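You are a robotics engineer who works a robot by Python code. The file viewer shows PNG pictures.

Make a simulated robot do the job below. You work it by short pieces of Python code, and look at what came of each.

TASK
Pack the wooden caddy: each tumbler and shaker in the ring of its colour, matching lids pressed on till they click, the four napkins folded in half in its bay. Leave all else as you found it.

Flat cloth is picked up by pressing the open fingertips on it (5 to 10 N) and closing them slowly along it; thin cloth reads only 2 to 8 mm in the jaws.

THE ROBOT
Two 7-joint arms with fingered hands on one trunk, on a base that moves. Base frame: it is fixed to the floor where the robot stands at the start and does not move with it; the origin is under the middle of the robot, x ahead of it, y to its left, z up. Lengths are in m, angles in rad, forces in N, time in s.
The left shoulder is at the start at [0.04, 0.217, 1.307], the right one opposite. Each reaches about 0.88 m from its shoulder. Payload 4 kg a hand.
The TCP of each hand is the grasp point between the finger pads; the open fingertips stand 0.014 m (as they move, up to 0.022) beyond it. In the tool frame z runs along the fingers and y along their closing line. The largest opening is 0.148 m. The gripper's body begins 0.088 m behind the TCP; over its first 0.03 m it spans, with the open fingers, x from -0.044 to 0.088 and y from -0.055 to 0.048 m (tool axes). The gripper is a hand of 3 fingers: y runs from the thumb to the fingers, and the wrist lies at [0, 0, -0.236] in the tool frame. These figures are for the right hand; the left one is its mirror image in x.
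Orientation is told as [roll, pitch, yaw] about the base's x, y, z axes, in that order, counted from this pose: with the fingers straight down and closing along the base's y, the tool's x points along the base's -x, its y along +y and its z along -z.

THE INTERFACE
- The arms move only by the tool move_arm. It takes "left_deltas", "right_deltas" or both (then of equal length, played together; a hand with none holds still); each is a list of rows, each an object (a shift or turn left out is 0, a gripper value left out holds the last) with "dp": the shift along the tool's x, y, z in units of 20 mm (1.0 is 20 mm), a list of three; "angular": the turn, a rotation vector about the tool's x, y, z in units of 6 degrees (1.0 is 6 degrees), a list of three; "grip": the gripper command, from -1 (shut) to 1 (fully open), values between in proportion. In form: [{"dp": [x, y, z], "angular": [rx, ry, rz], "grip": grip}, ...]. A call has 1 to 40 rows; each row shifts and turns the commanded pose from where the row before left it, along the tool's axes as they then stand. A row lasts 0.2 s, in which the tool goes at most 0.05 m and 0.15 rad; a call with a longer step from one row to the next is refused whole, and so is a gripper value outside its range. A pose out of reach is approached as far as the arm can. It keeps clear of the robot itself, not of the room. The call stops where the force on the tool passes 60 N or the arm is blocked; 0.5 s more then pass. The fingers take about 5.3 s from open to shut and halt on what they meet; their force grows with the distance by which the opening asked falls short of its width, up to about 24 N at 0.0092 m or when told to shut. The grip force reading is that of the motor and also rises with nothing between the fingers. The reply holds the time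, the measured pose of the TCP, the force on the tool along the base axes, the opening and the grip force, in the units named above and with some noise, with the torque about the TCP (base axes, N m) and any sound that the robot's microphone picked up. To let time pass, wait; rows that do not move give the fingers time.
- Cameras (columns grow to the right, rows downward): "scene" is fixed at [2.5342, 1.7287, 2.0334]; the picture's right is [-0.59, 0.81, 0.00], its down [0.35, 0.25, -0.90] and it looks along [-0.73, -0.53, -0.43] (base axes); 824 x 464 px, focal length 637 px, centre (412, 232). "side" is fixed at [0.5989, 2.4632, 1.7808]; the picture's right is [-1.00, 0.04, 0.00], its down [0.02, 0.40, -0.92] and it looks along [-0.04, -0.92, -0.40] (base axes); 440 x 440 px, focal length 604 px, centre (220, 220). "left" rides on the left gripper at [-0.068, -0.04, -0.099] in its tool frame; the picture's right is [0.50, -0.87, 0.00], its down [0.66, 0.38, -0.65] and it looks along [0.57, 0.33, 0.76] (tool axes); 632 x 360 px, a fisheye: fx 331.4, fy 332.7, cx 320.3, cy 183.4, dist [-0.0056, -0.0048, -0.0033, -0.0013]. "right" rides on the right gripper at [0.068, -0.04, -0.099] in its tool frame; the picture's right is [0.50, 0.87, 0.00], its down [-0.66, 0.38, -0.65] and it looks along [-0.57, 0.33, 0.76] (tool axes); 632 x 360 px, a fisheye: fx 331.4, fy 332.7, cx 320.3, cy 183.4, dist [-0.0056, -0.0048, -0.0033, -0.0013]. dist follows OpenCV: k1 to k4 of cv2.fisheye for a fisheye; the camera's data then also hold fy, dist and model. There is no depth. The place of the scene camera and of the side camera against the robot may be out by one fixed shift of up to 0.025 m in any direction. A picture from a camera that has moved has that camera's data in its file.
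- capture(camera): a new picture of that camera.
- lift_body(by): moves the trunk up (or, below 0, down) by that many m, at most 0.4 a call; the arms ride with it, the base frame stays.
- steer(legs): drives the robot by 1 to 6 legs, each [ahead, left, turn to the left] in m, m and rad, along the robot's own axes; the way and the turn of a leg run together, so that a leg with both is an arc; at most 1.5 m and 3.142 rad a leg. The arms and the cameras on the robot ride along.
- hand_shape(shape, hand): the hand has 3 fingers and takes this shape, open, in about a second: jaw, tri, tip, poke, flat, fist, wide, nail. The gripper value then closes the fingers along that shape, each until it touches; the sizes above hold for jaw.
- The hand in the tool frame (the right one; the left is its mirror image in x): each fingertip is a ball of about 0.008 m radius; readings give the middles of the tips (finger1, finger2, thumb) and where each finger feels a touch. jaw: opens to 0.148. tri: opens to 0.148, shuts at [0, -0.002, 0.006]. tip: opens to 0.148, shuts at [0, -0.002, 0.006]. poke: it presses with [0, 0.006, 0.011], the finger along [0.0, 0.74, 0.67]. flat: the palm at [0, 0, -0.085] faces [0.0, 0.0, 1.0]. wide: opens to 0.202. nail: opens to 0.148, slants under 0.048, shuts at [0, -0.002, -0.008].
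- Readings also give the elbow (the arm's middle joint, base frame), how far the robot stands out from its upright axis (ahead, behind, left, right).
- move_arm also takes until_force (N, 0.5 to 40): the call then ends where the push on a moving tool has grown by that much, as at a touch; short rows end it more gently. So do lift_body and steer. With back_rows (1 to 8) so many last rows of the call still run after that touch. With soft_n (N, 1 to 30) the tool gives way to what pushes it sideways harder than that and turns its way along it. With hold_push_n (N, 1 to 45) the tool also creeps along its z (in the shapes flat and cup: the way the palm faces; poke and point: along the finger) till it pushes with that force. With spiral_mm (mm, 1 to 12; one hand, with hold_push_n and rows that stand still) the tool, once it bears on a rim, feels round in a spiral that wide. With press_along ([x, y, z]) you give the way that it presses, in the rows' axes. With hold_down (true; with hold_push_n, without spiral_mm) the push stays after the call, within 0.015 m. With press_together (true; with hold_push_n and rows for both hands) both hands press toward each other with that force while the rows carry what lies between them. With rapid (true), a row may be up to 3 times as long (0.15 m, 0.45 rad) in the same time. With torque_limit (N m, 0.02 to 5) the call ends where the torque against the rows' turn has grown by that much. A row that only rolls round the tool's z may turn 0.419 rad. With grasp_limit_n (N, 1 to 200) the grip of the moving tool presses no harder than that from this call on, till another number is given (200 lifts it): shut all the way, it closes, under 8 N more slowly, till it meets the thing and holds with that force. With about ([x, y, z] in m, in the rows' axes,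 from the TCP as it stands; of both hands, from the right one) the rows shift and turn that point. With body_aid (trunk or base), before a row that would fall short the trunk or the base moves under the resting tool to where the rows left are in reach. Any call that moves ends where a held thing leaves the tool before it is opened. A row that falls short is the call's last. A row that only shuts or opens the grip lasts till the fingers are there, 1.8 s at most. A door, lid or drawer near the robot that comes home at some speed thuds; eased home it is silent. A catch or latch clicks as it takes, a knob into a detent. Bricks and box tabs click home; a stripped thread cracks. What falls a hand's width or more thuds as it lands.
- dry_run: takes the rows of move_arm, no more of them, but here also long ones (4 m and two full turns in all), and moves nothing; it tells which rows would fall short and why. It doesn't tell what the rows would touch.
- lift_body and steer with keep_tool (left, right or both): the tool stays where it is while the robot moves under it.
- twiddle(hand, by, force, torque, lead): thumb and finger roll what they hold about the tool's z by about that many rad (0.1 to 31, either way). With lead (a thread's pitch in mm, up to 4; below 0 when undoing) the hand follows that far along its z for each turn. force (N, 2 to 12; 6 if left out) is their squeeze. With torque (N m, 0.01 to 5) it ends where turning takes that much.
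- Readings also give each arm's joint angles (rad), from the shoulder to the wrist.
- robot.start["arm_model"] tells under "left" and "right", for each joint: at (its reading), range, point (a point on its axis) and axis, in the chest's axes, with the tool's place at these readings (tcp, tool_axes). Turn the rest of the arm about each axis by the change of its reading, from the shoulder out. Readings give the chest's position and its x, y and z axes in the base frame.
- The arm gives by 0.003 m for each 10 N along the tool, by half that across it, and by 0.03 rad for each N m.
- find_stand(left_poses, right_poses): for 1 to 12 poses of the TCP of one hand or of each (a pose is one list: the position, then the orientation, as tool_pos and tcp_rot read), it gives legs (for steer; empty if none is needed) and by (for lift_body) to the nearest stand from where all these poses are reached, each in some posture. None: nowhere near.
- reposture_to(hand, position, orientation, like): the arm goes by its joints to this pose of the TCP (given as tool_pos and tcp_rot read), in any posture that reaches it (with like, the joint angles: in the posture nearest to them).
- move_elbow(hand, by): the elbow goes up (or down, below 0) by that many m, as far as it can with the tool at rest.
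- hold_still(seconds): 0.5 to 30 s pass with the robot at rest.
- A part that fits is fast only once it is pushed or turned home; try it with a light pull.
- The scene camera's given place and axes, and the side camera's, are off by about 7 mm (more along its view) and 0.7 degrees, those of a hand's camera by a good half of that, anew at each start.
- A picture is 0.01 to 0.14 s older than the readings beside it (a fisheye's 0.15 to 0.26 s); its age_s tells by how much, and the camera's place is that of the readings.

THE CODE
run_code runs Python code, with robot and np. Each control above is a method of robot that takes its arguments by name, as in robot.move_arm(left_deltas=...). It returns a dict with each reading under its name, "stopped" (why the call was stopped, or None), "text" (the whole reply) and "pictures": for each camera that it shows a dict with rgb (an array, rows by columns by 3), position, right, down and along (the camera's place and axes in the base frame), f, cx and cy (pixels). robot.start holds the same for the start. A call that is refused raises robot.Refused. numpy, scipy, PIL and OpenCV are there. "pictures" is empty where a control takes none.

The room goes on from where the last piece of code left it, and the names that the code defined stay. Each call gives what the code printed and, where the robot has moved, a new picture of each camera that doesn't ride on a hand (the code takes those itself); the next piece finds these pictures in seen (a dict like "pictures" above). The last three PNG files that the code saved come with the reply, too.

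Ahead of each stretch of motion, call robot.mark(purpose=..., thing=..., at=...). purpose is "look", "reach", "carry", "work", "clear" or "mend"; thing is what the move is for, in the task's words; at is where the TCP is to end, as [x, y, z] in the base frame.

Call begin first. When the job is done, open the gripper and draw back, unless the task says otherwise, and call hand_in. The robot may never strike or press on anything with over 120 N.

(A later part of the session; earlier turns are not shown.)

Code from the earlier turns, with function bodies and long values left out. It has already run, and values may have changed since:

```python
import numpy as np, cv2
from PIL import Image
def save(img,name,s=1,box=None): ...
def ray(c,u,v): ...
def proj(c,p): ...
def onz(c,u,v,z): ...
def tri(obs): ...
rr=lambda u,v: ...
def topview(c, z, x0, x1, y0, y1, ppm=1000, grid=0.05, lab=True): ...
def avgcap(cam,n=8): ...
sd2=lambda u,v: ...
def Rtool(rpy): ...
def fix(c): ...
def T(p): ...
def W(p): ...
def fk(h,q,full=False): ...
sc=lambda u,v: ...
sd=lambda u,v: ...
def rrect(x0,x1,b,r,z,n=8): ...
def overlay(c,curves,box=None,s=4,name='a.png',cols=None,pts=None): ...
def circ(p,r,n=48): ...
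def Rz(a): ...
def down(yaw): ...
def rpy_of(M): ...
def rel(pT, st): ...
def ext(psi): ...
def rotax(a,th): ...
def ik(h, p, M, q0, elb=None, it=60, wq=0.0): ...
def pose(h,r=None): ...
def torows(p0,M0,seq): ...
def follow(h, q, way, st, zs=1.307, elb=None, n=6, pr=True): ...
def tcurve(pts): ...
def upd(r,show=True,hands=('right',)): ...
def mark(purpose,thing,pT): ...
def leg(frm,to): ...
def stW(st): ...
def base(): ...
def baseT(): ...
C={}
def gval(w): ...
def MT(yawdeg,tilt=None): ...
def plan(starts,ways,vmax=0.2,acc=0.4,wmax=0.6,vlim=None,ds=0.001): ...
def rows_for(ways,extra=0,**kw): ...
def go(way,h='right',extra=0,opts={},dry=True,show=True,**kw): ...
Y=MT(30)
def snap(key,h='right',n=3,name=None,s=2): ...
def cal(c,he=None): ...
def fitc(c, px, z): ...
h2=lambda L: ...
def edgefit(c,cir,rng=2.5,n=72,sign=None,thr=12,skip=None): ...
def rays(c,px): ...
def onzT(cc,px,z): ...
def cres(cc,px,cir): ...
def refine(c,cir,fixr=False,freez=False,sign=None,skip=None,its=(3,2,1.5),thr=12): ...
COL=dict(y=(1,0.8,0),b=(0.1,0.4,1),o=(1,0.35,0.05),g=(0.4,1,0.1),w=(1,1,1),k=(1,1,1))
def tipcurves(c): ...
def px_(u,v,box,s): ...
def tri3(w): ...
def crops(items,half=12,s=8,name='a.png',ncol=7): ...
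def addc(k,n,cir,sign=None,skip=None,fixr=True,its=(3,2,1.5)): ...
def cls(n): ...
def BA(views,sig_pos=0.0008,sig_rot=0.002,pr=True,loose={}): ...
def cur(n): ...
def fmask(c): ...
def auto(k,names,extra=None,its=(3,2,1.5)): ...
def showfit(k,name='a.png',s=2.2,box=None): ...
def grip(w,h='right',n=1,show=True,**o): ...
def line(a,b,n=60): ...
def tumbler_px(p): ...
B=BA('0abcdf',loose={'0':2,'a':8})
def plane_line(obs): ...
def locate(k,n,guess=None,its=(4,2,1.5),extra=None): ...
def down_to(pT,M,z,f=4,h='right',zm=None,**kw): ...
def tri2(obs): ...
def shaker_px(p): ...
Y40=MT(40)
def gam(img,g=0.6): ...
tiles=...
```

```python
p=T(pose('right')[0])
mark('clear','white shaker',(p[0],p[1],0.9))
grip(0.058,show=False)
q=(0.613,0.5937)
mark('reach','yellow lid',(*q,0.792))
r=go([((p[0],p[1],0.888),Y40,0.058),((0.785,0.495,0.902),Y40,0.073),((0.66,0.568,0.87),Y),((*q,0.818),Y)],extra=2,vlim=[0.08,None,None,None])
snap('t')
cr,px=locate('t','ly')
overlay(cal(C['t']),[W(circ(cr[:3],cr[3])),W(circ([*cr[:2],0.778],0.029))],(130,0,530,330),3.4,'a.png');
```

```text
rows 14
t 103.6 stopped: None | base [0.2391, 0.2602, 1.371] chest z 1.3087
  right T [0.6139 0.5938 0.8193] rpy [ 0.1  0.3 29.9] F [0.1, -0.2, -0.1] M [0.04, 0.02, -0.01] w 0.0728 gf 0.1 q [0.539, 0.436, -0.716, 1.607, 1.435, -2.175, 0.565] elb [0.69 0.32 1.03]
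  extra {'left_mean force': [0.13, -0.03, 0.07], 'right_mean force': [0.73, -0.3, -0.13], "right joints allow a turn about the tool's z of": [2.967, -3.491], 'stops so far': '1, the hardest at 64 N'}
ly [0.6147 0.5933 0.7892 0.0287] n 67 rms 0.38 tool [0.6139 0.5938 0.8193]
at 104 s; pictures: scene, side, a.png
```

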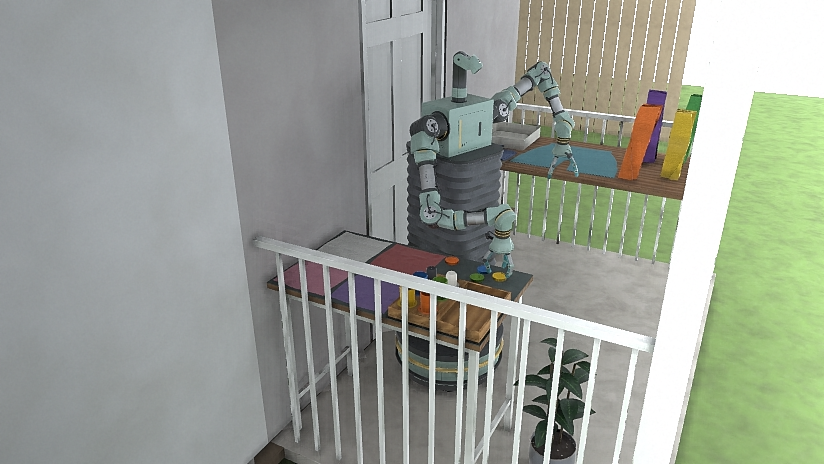

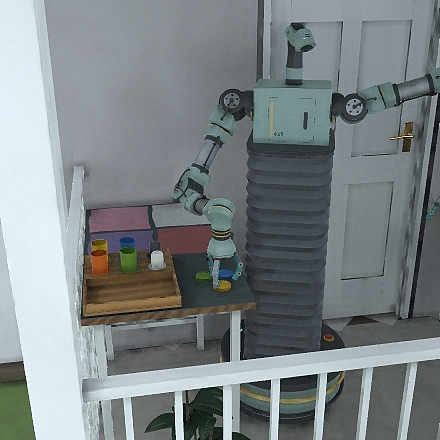

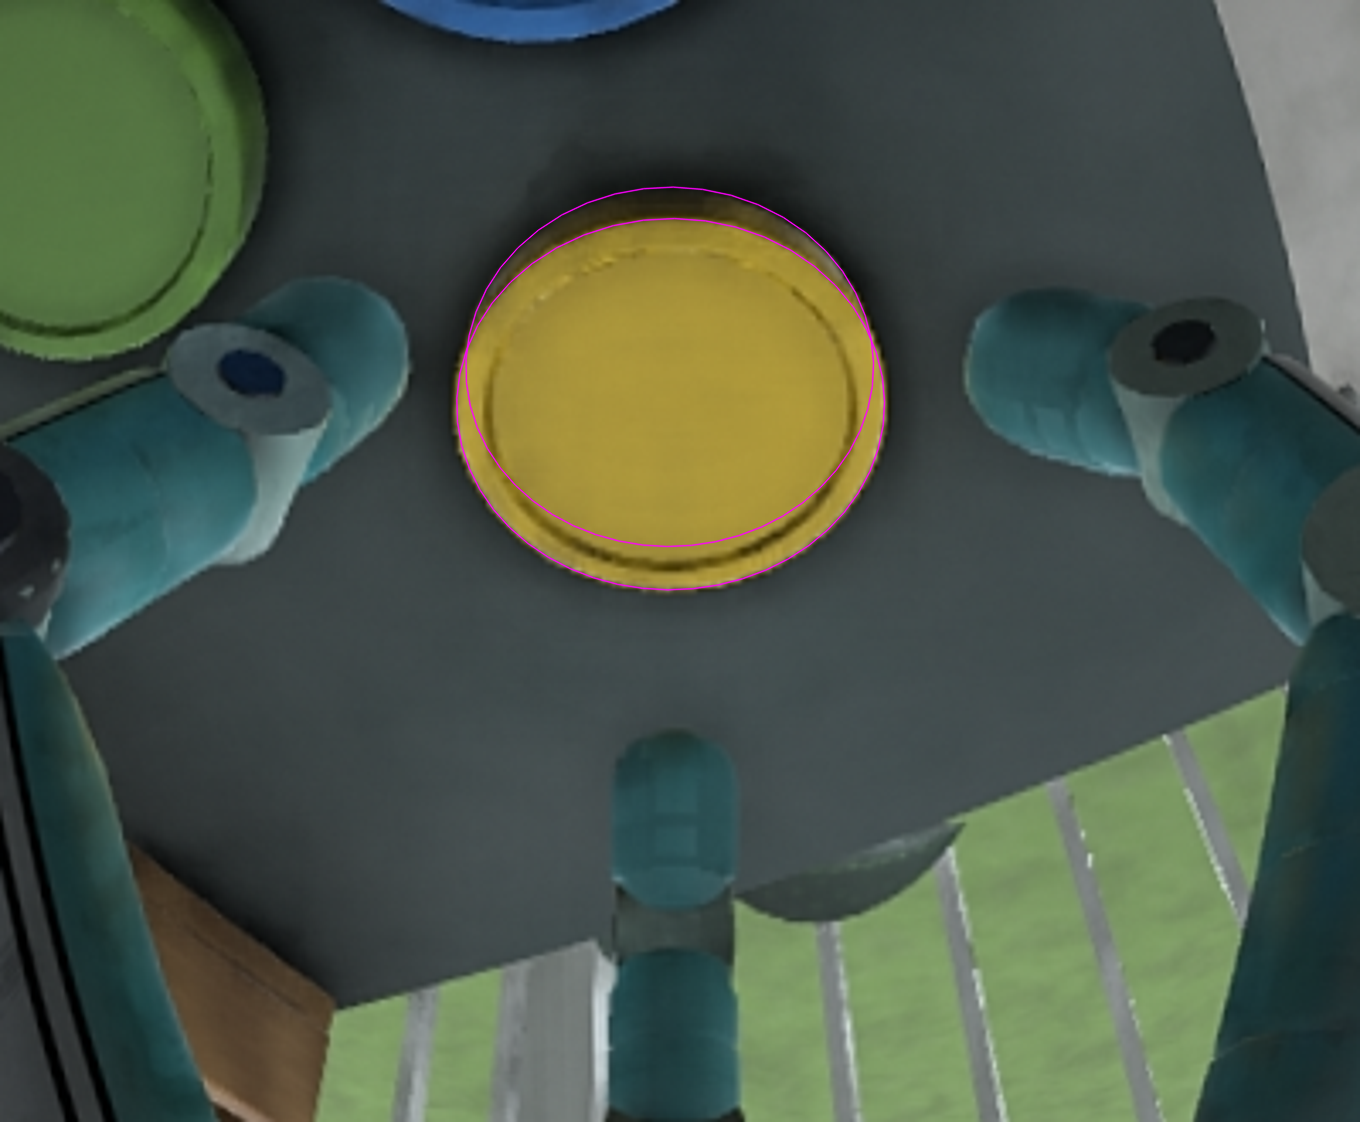

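```python
r=down_to((0.6141,0.5935),Y,0.786,f=3.5)
assert r['stopped']
r=grip(0.040,n=2,grasp_limit_n=16)
print(r['right_fingertips'])
snap('u',name='a.png');
```

```text
rows 6
t 105.5 stopped: stopped in row 6 (right hand): the force on the tool changed by as much as was asked; the commanded pose now lies on the row's line, as far along as the tool got | base [0.2392, 0.2602, 1.371] chest z 1.3086
  right T [0.6144 0.5945 0.7953] rpy [ 0.2  0.2 29.9] F [0.5, -1.5, 1.1] M [0.28, 0.09, -0.01] w 0.0724 gf 0.1 q [0.517, 0.417, -0.716, 1.543, 1.344, -2.079, 0.475] elb [0.68 0.32 1.02]
  extra {'right_touch': [None, [-0.0394, 0.0217, 0.0149], None], "right joints allow a turn about the tool's z of": [3.142, -3.491], 'stops so far': '1, the hardest at 64 N', 'stopped in row 6 (right hand)': "the force on the tool changed by as much as was asked; the commanded pose now lies on the row's line, as far along as the tool got"}
t 106.6 stopped: None | base [0.2392, 0.2602, 1.371] chest z 1.3087
  right T [0.6138 0.594  0.7951] rpy [ 0.2  0.2 29.9] F [0.7, 0.0, 1.6] M [0.14, 0.02, 0.0] w 0.0504 gf 16.0 q [0.515, 0.417, -0.717, 1.545, 1.344, -2.08, 0.476] elb [0.68 0.32 1.02]
  extra {'left_mean force': [0.34, 0.02, 0.09], 'right_mean force': [0.92, -0.49, 1.63], 'right_touch': [[0.0247, 0.0152, 0.0059], [-0.024, 0.0142, 0.0073], [-0.0001, -0.027, 0.0059]], "right joints allow a turn about the tool's z of": [3.142, -3.491], 'stops so far': '1, the hardest at 64 N'}
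[[0.0286, 0.0178, 0.0045], [-0.028, 0.0164, 0.0061], [-0.0001, -0.0326, 0.0065]]
at 107 s; pictures: scene, side, a.png
```

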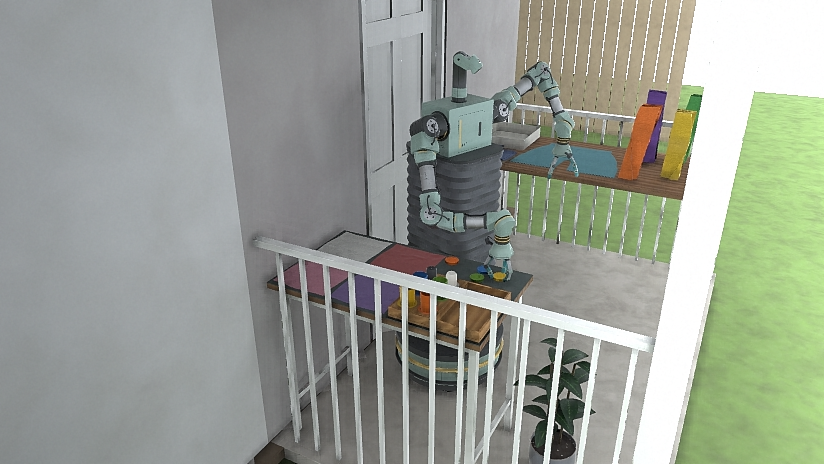

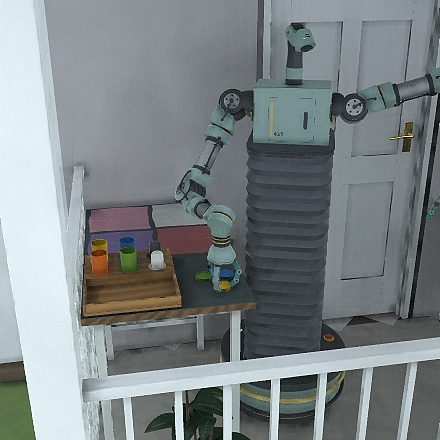

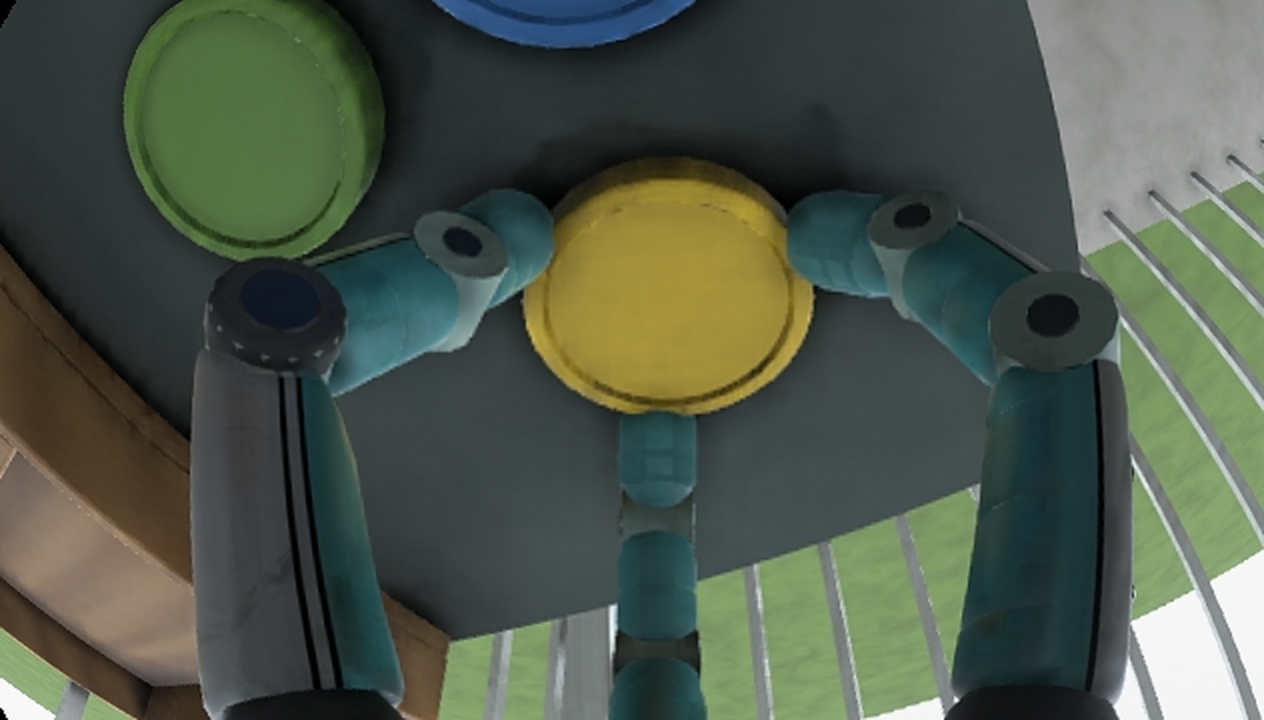

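```python
def lidpose(k,col,guess=(0,0,0.0055),R=0.0287,show=None):
    """fit the held lid's top circle in the tool frame (centre + tilt)"""
    c=C[k]; cc=cal(c); p,M=c['tool']; m=fmask(c)
    g=T(p+M@np.array(guess)); sg=-np.array(COL[col])
    cr,px,e=refine(c,[*g,R],freez=True,sign=sg,skip=lambda q:m[int(round(q[1])),int(round(q[0]))]>0,its=(5,3,1.5),thr=8)
    t=M.T@(W(cr[:3])-p); print('lid in tool',t,'table',cr[:3],'n',len(px),'rms %.2f'%e)
    if show: overlay(cc,[W(circ(cr[:3],cr[3]))],(200,20,460,260),4.5,show)
    return t,cr,px
t,cr,px=lidpose('u','y')
for k in ('u','t'):
    c=C[k];m=fmask(c)
    print(k,refine(c,[0.6627,0.5178,0.7892,0.0287],freez=True,sign=-np.array(COL['g']),skip=lambda q:m[int(round(q[1])),int(round(q[0]))]>0)[0])
p=T(pose('right')[0])
mark('carry','yellow lid',(1.0155,0.3915,0.9))
r=go([((p[0],p[1],0.815),Y),((p[0]+0.012,p[1]-0.005,0.835),Y)],vmax=0.06,extra=1)
print(r['right_fingertips'])
snap('v',name='a.png')
t,cr,px=lidpose('v','y',t,show='b.png')
```

```text
lid in tool [0.0005 0.0014 0.0057] table [0.6127 0.595  0.7894] n 52 rms 0.35
u [0.6631 0.5169 0.7893 0.0287]
t [0.6647 0.5171 0.7893 0.0287]
rows 6
t 108.0 stopped: None | base [0.2392, 0.2602, 1.371] chest z 1.3087
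  right T [0.6253 0.5889 0.8348] rpy [ 0.1 -0.2 29.9] F [-0.7, -0.3, -0.2] M [0.05, -0.11, -0.03] w 0.0504 gf 15.7 q [0.557, 0.478, -0.723, 1.655, 1.496, -2.21, 0.607] elb [0.7  0.32 1.04]
  extra {'right_touch': [[0.0246, 0.0153, 0.0061], [-0.0226, 0.0141, 0.0063], [-0.0004, -0.027, 0.006]], "right joints allow a turn about the tool's z of": [2.443, -3.491], 'stops so far': '1, the hardest at 64 N'}
[[0.0288, 0.0169, 0.0049], [-0.028, 0.0164, 0.0061], [-0.0001, -0.0326, 0.0065]]
lid in tool [0.0006 0.0017 0.0055] table [0.6239 0.5901 0.8293] n 50 rms 0.35
at 108 s; pictures: scene, side, a.png, b.png
```

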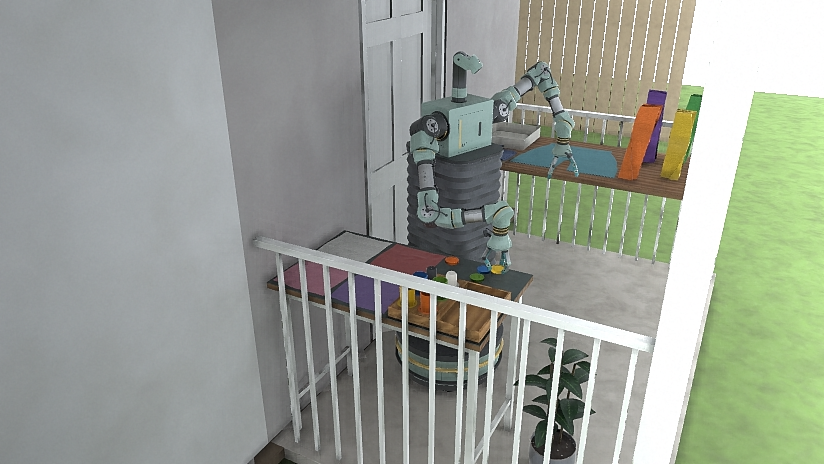

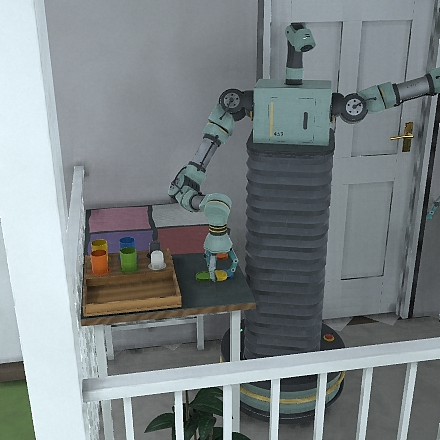

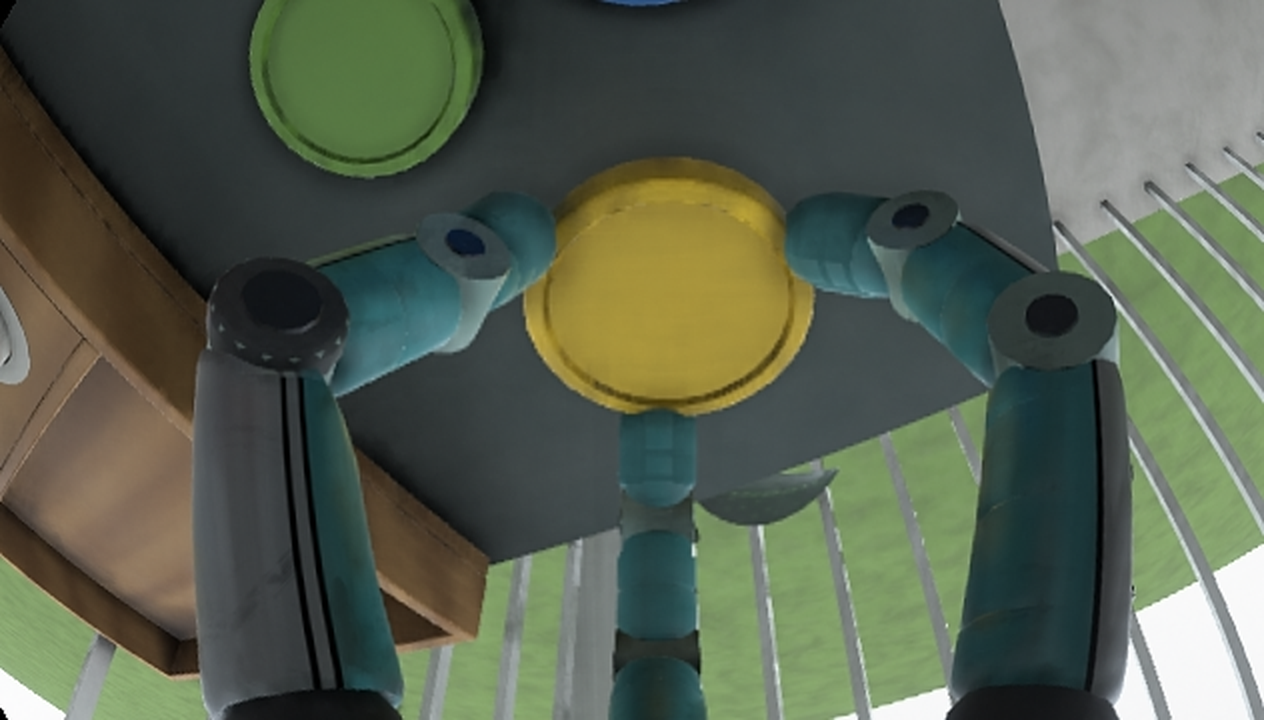

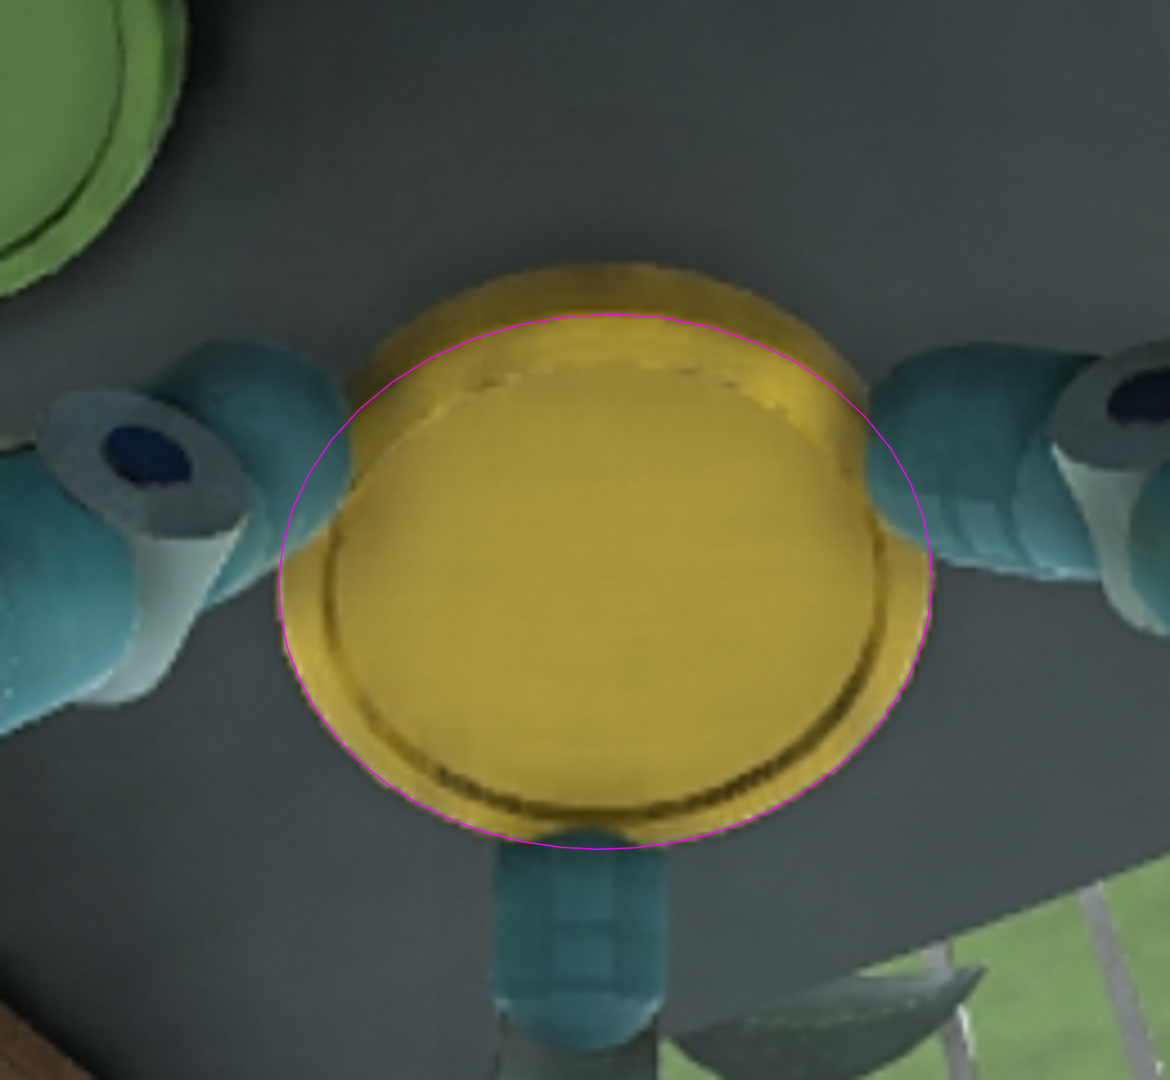

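```python
q=(1.0165,0.3908)
r=go([((0.70,0.555,0.915),Y),((0.80,0.50,0.938),Y),((0.975,0.41,0.935),Y),((*q,0.920),Y)],extra=3)
snap('w',name='a.png',n=4)
t,cr,px=lidpose('w','y',t)
p,M=pose('right')
cv=[W(circ([1.0155,0.392,0.8873],0.0277)),W(circ(T(p+M@(t+[0,0,0.011])),0.029)),W(circ(cur('ry')[:3],cur('ry')[3])),W(circ(cur('hy')[:3],cur('hy')[3]))]
overlay(cal(C['w']),cv,(220,0,440,220),5.5,'b.png',cols=[(255,0,255),(0,0,255),(255,0,0),(255,0,0)])
save(gam(C['w']['rgb']),'c.png',5.5,(220,0,440,220))
```

```text
rows 18
t 111.7 stopped: None | base [0.2392, 0.2602, 1.371] chest z 1.3088
  right T [1.0178 0.3915 0.9215] rpy [-0.3  0.2 30.4] F [-0.6, -0.8, -0.2] M [0.13, -0.09, -0.02] w 0.0504 gf 16.2 q [0.471, 1.005, -0.106, 1.089, 1.627, -2.073, -0.522] elb [0.82 0.19 1.14]
  extra {'left_mean force': [0.26, -0.21, 0.12], 'right_mean force': [-0.26, -0.73, -0.35], 'right_touch': [[0.0262, 0.0151, 0.0071], [-0.0231, 0.0146, 0.0064], [0.0003, -0.0274, 0.0066]], "right joints allow a turn about the tool's z of": [3.491, -2.443], 'stops so far': '1, the hardest at 64 N'}
lid in tool [0.0008 0.0015 0.0058] table [1.0164 0.3924 0.9157] n 38 rms 0.44
at 112 s; pictures: scene, side, a.png, b.png, c.png
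```

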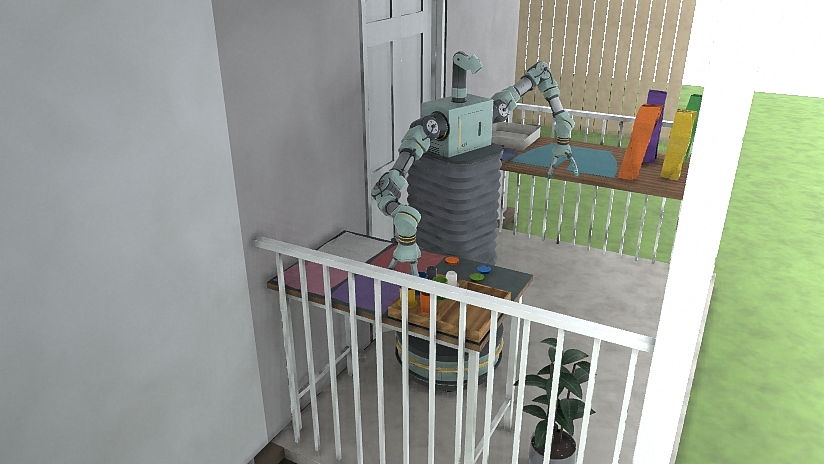

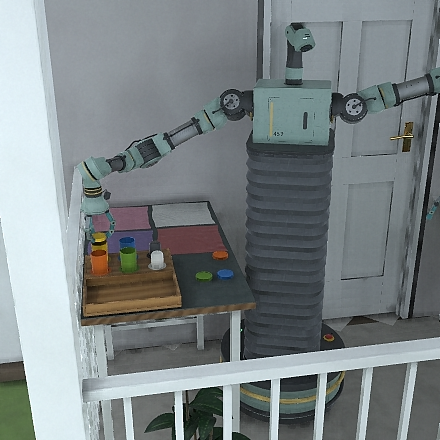

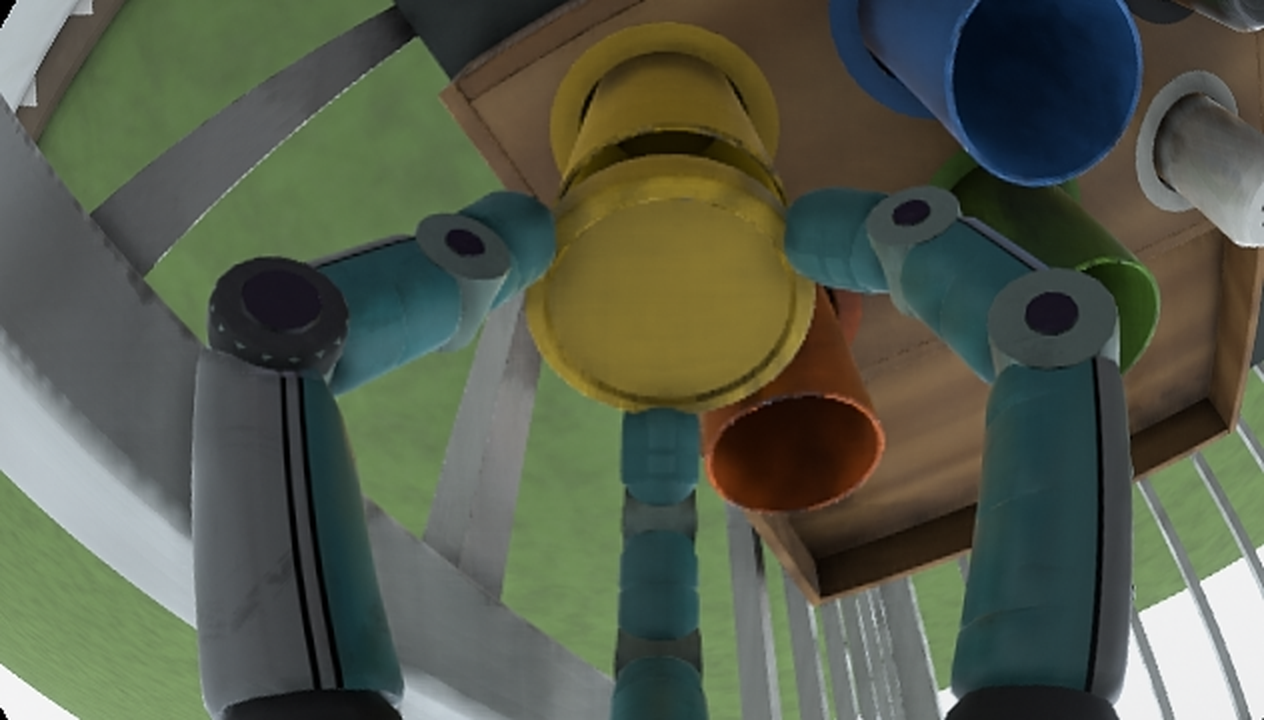

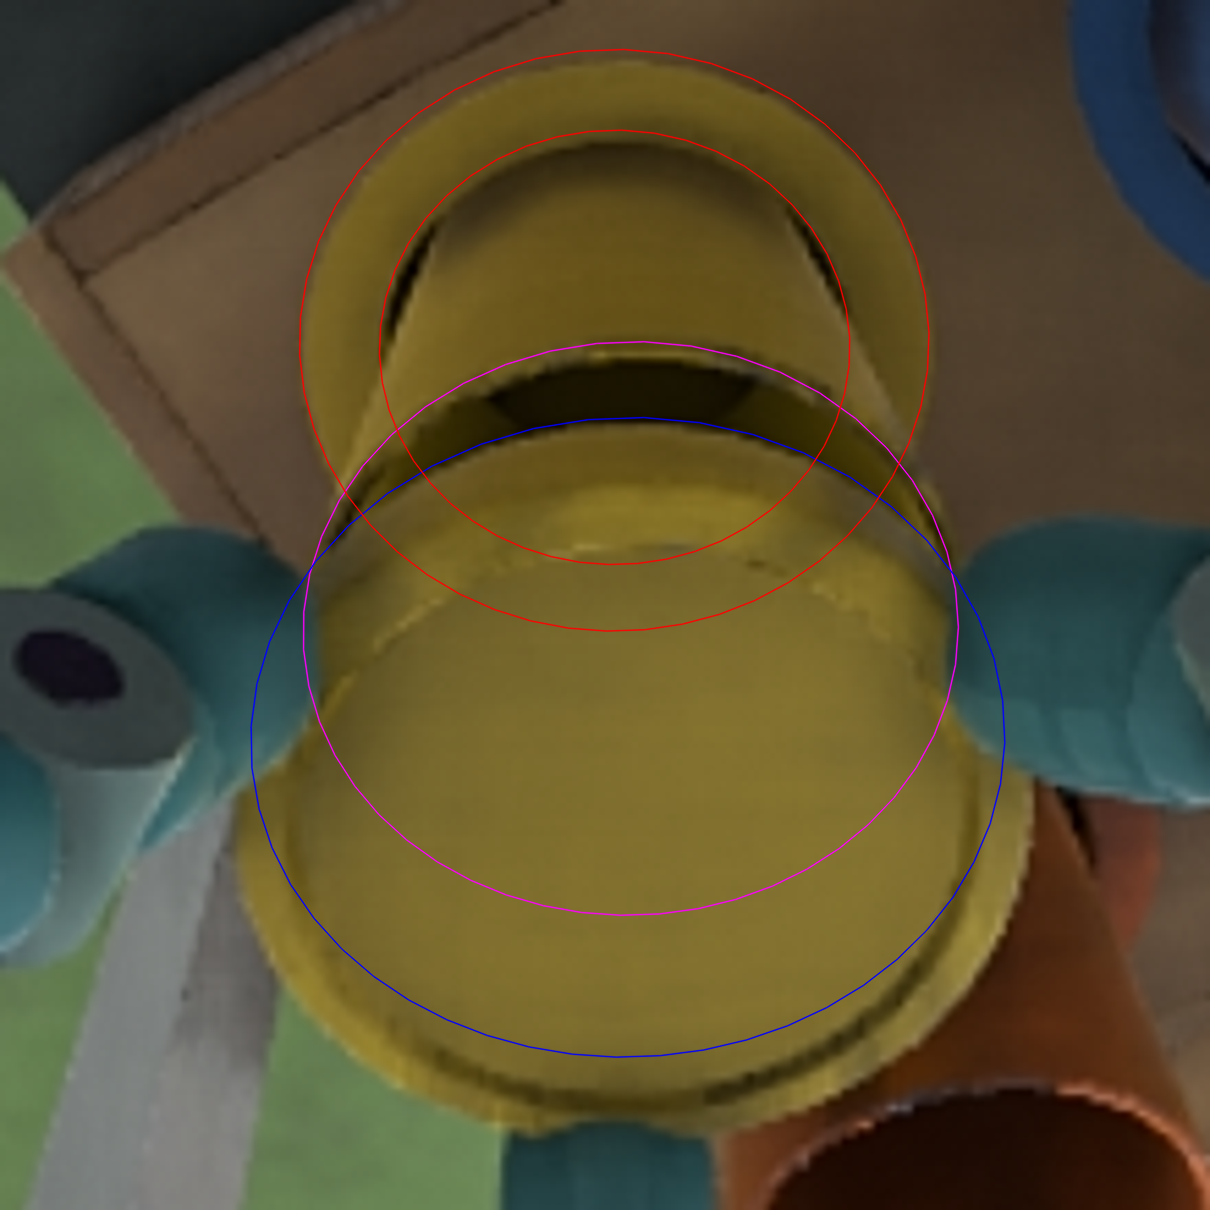

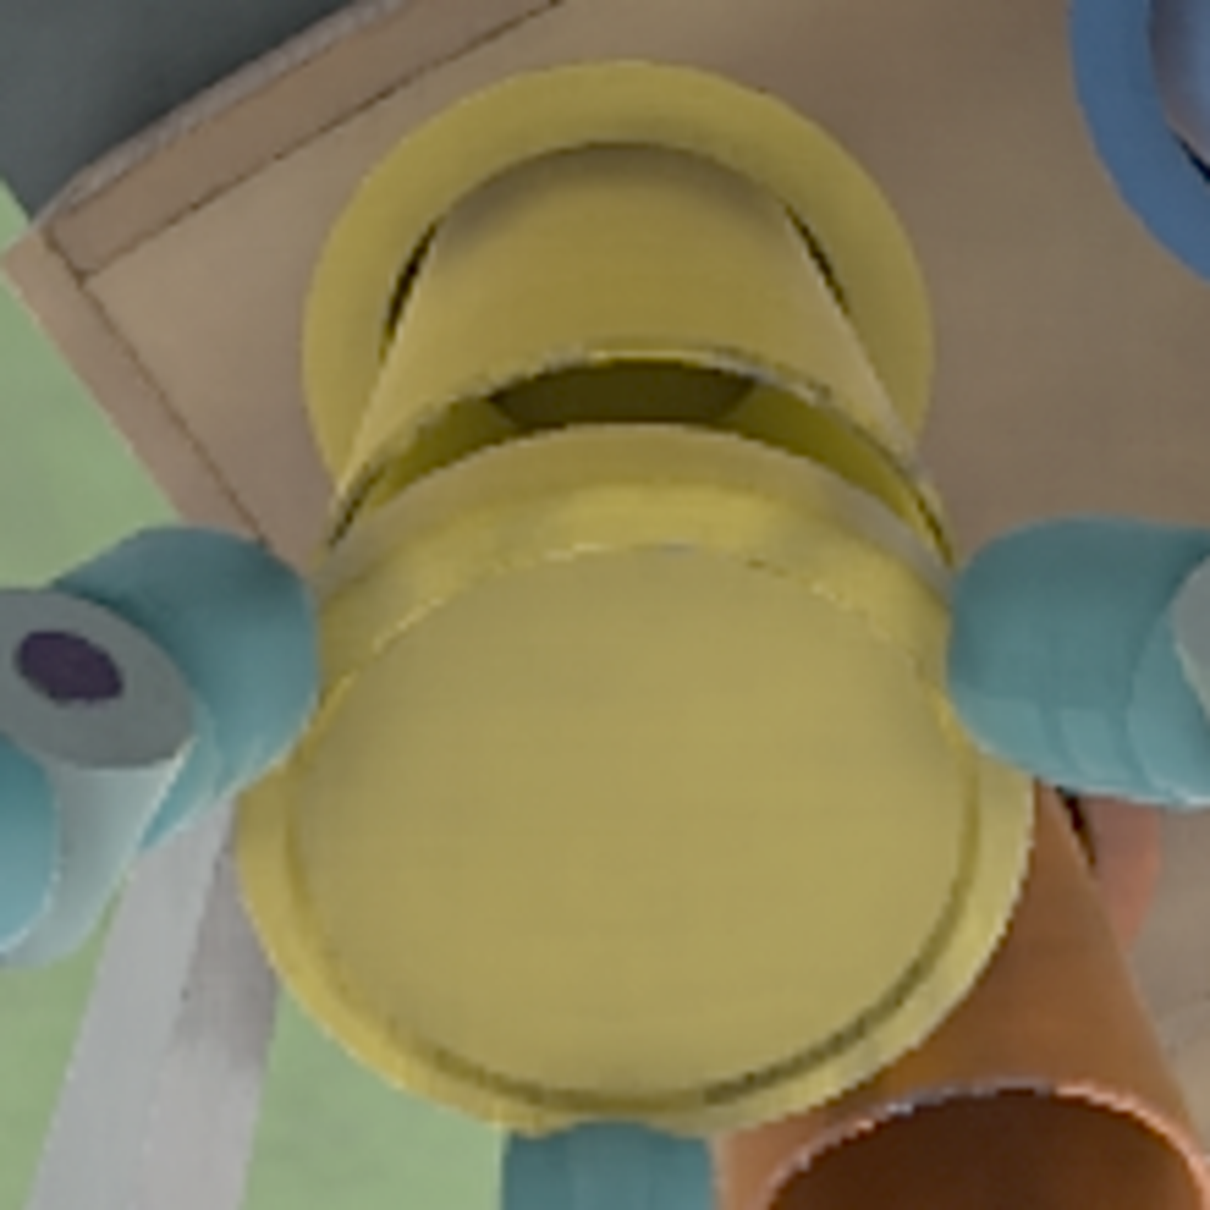

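```python
def inner(k,col,g,R=0.026,fixr=True,skip=None,z=0.8873):
    c=C[k];m=fmask(c)
    cr,px,e=refine(c,[g[0],g[1],z,R],fixr=fixr,sign=np.array(COL[col]),skip=lambda q:m[int(round(q[1])),int(round(q[0]))]>0 or (skip is not None and skip(q)),its=(2.5,1.5,1.2),thr=8)
    print(k,col,'inner',cr,len(px),'%.2f'%e); return cr,px
inner('w','b',(0.9178,0.3916),fixr=False);inner('w','o',(1.0165,0.476),fixr=False);inner('n','y',(1.0163,0.3917),fixr=False);inner('r','b',(0.9178,0.3916),fixr=False)
inner('m','g',(0.6926,0.5897),fixr=False,z=0.8766)
above=lambda q:q[1]>72+(q[0]-334)**2/130
cy,px=inner('w','y',(1.0155,0.392),skip=above)
locate('w','hy',extra=lambda p:p[1]>55);locate('w','ry',extra=lambda p:p[1]>75);
```

```text
w b inner [0.9165 0.3925 0.8873 0.0264] 41 0.29
w o inner [1.0166 0.4783 0.8873 0.0263] 66 0.43
n y inner [1.0163 0.3911 0.8873 0.0266] 38 0.34
r b inner [0.9181 0.3919 0.8873 0.0264] 72 0.26
m g inner [0.6926 0.5897 0.8766 0.0262] 68 0.33
w y inner [1.0151 0.3918 0.8873 0.026 ] 16 0.40
hy [1.0149 0.391  0.8208 0.0271] n 23 rms 0.29 tool [1.0178 0.3915 0.9215]
ry [1.0149 0.3912 0.8208 0.0364] n 34 rms 0.37 tool [1.0178 0.3915 0.9215]
at 112 s; pictures: none, as the robot has not moved
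```

```python
mark('work','yellow lid',(1.0167,0.3911,0.896))
r=down_to((1.0167,0.3911),Y,0.890,f=5,zm=0.914)
snap('x',name='a.png',n=4)
t,cr,px=lidpose('x','y',t)
```

```text
rows 6
t 113.3 stopped: stopped in row 5 (right hand): the force on the tool changed by as much as was asked; the commanded pose now lies on the row's line, as far along as the tool got | base [0.2392, 0.2602, 1.371] chest z 1.3087
  right T [1.0167 0.3911 0.9056] rpy [ 0.1 -0.2 29.9] F [-0.1, -0.4, 0.3] M [0.06, 0.03, -0.01] w 0.0504 gf 16.0 q [0.443, 0.991, -0.098, 1.077, 1.59, -2.014, -0.553] elb [0.82 0.19 1.14]
  extra {'right_touch': [[0.0257, 0.0151, 0.0059], [-0.0224, 0.0138, 0.0069], [0.0003, -0.0271, 0.0053]], "right joints allow a turn about the tool's z of": [3.491, -2.443], 'heard': 'snap', 'stops so far': '1, the hardest at 64 N', 'stopped in row 5 (right hand)': "the force on the tool changed by as much as was asked; the commanded pose now lies on the row's line, as far along as the tool got"}
lid in tool [0.0006 0.0015 0.0054] table [1.0154 0.3921 0.9002] n 37 rms 0.36
at 113 s; pictures: scene, side, a.png
```

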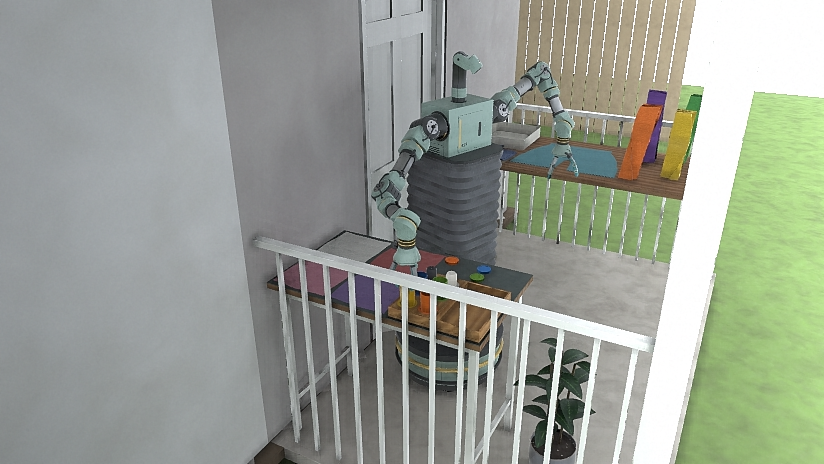

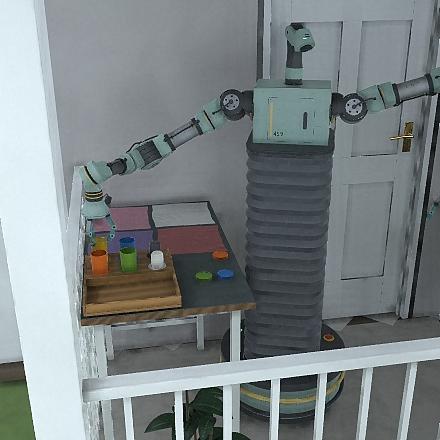

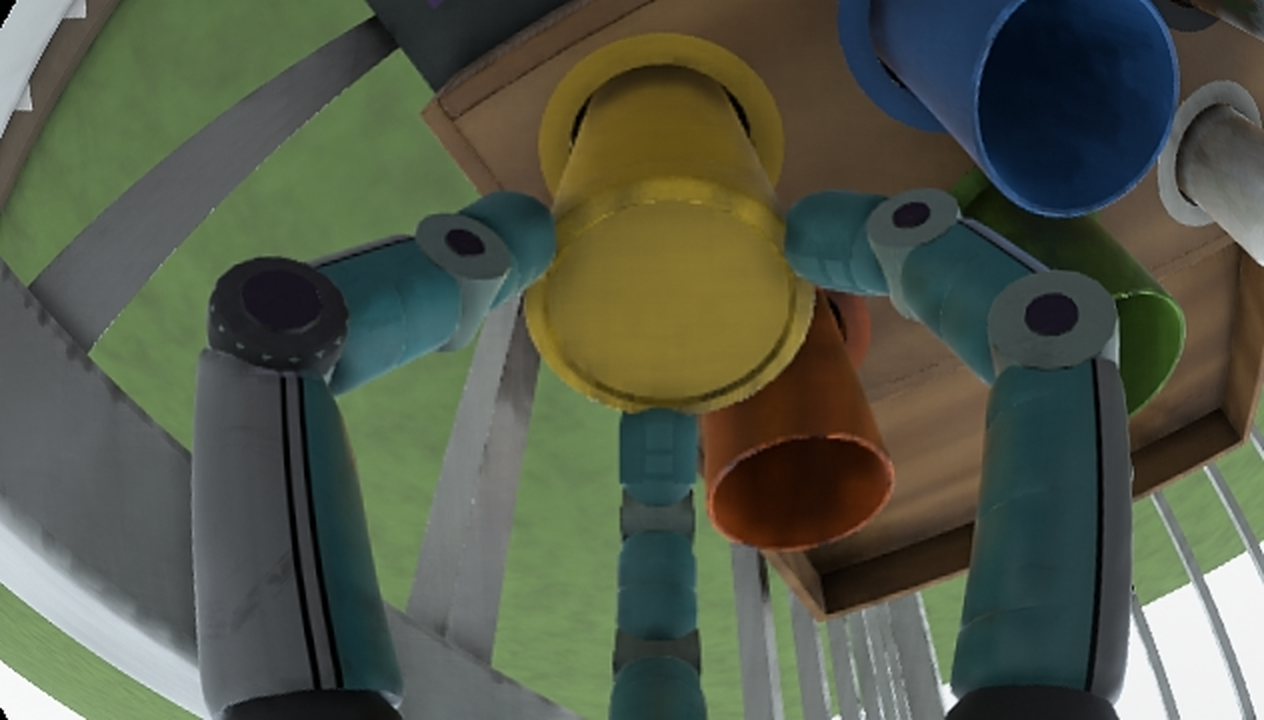

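```python
r=upd(robot.move_arm(right_deltas=[{}]*4,hold_push_n=20))
snap('x2')
t,cr,px=lidpose('x2','y',t)
z0=0.9056
p=T(pose('right')[0])
r=go([((p[0],p[1],z0+0.006),None)],vmax=0.03,extra=2)
snap('x3',n=4)
t,cr,px=lidpose('x3','y',t)
Image.fromarray(np.hstack([np.array(Image.fromarray(gam(C[k]['rgb'])).crop((255,0,405,220)).resize((450,660),Image.BICUBIC)) for k in ('x','x2','x3')])).save('a.png')
```

```text
t 114.6 stopped: None | base [0.2391, 0.2602, 1.371] chest z 1.3089
  right T [1.0178 0.3915 0.9038] rpy [ 0.1 -0.7 29.8] F [-1.8, -2.0, 18.8] M [0.03, 0.03, 0.0] w 0.0504 gf 16.4 q [0.454, 0.983, -0.099, 1.052, 1.567, -1.993, -0.579] elb [0.82 0.2  1.14]
  extra {'left_mean force': [0.09, -0.24, 0.09], 'right_mean force': [-1.09, -1.54, 12.53], 'right_touch': [[0.0253, 0.0145, 0.0056], [-0.0229, 0.0135, 0.0061], [0.0003, -0.0271, 0.0056]], "right joints allow a turn about the tool's z of": [3.491, -2.269], 'stops so far': '1, the hardest at 64 N'}
lid in tool [0.0007 0.0017 0.0042] table [1.0164 0.3927 0.8996] n 40 rms 0.37
rows 4
t 115.5 stopped: None | base [0.2392, 0.2602, 1.371] chest z 1.3087
  right T [1.0173 0.3915 0.9048] rpy [ 0.1 -0.4 29.8] F [0.6, -1.1, 6.1] M [0.07, 0.06, 0.01] w 0.0504 gf 16.4 q [0.449, 0.988, -0.101, 1.07, 1.583, -2.005, -0.562] elb [0.82 0.19 1.14]
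  extra {'left_mean force': [0.02, -0.29, 0.09], 'right_mean force': [0.48, -1.07, 6.86], 'right_touch': [[0.0253, 0.0147, 0.0063], [-0.0232, 0.0141, 0.006], [0.0002, -0.0269, 0.0056]], "right joints allow a turn about the tool's z of": [3.491, -2.443], 'stops so far': '1, the hardest at 64 N'}
lid in tool [0.0005 0.0016 0.005 ] table [1.0161 0.3926 0.8998] n 38 rms 0.35
at 116 s; pictures: scene, side, a.png
```

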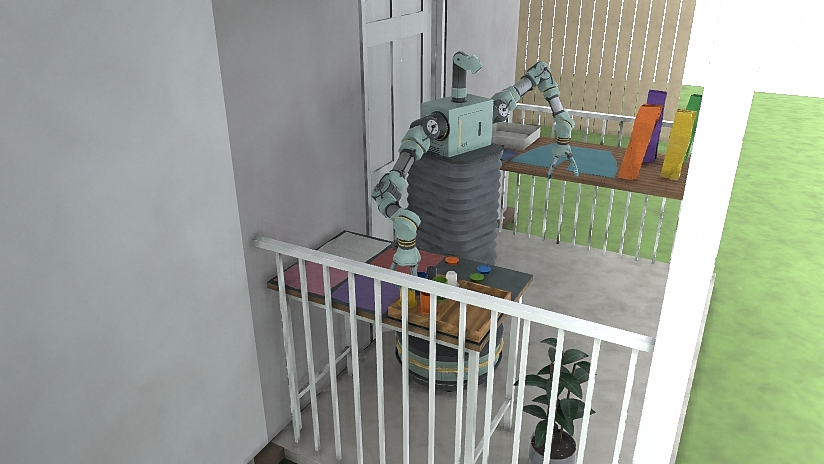

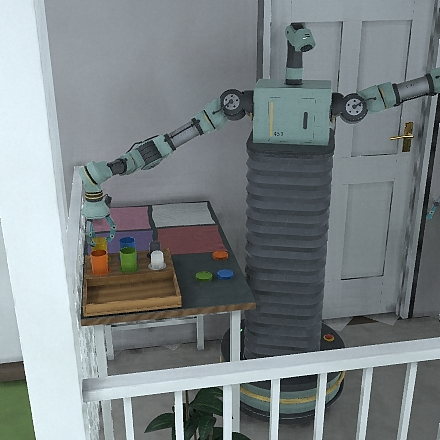

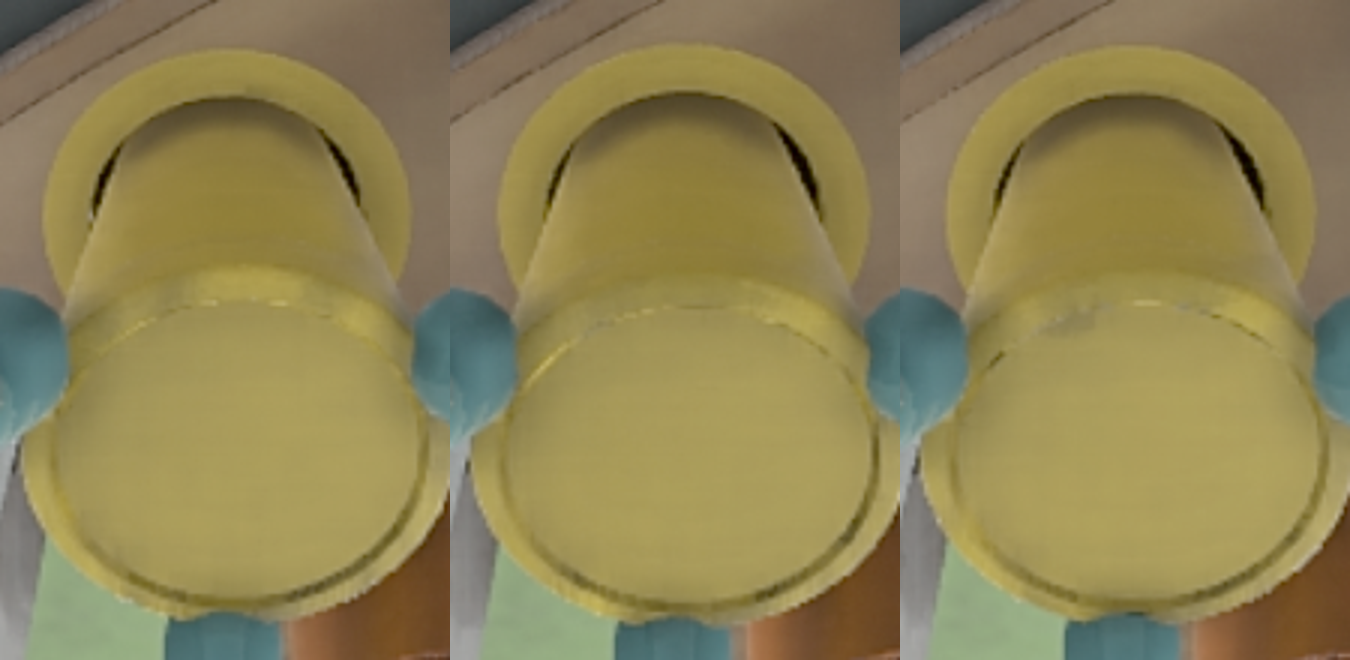

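```python
def dz(d,n=2,extra=1,h='right',show=True,**o):
    rows=[{'dp':[0,0,-d/n/0.02]}]*n+[{}]*extra
    return upd(robot.move_arm(**{h+'_deltas':rows},**o),show,(h,))
r=dz(0.009,extra=2)
snap('x4',n=4)
t,cr,px=lidpose('x4','y',t)
Image.fromarray(np.hstack([np.array(Image.fromarray(gam(C[k]['rgb'])).crop((255,0,405,220)).resize((600,880),Image.BICUBIC)) for k in ('x','x4')])).save('a.png')
```

```text
t 116.9 stopped: None | base [0.2391, 0.2602, 1.371] chest z 1.3088
  right T [1.0167 0.3914 0.9103] rpy [ 0.1 -0.3 29.9] F [0.5, -1.0, -0.4] M [0.17, 0.08, -0.02] w 0.0504 gf 16.2 q [0.447, 0.998, -0.103, 1.087, 1.602, -2.023, -0.541] elb [0.82 0.19 1.14]
  extra {'left_mean force': [0.19, -0.24, 0.01], 'right_mean force': [0.37, -0.71, -0.35], 'right_touch': [[0.0252, 0.0148, 0.006], [-0.0232, 0.0135, 0.006], [0.0005, -0.0273, 0.0059]], "right joints allow a turn about the tool's z of": [3.491, -2.443], 'stops so far': '1, the hardest at 64 N'}
lid in tool [0.0004 0.0016 0.0054] table [1.0156 0.3927 0.9049] n 38 rms 0.35
at 117 s; pictures: scene, side, a.png
```

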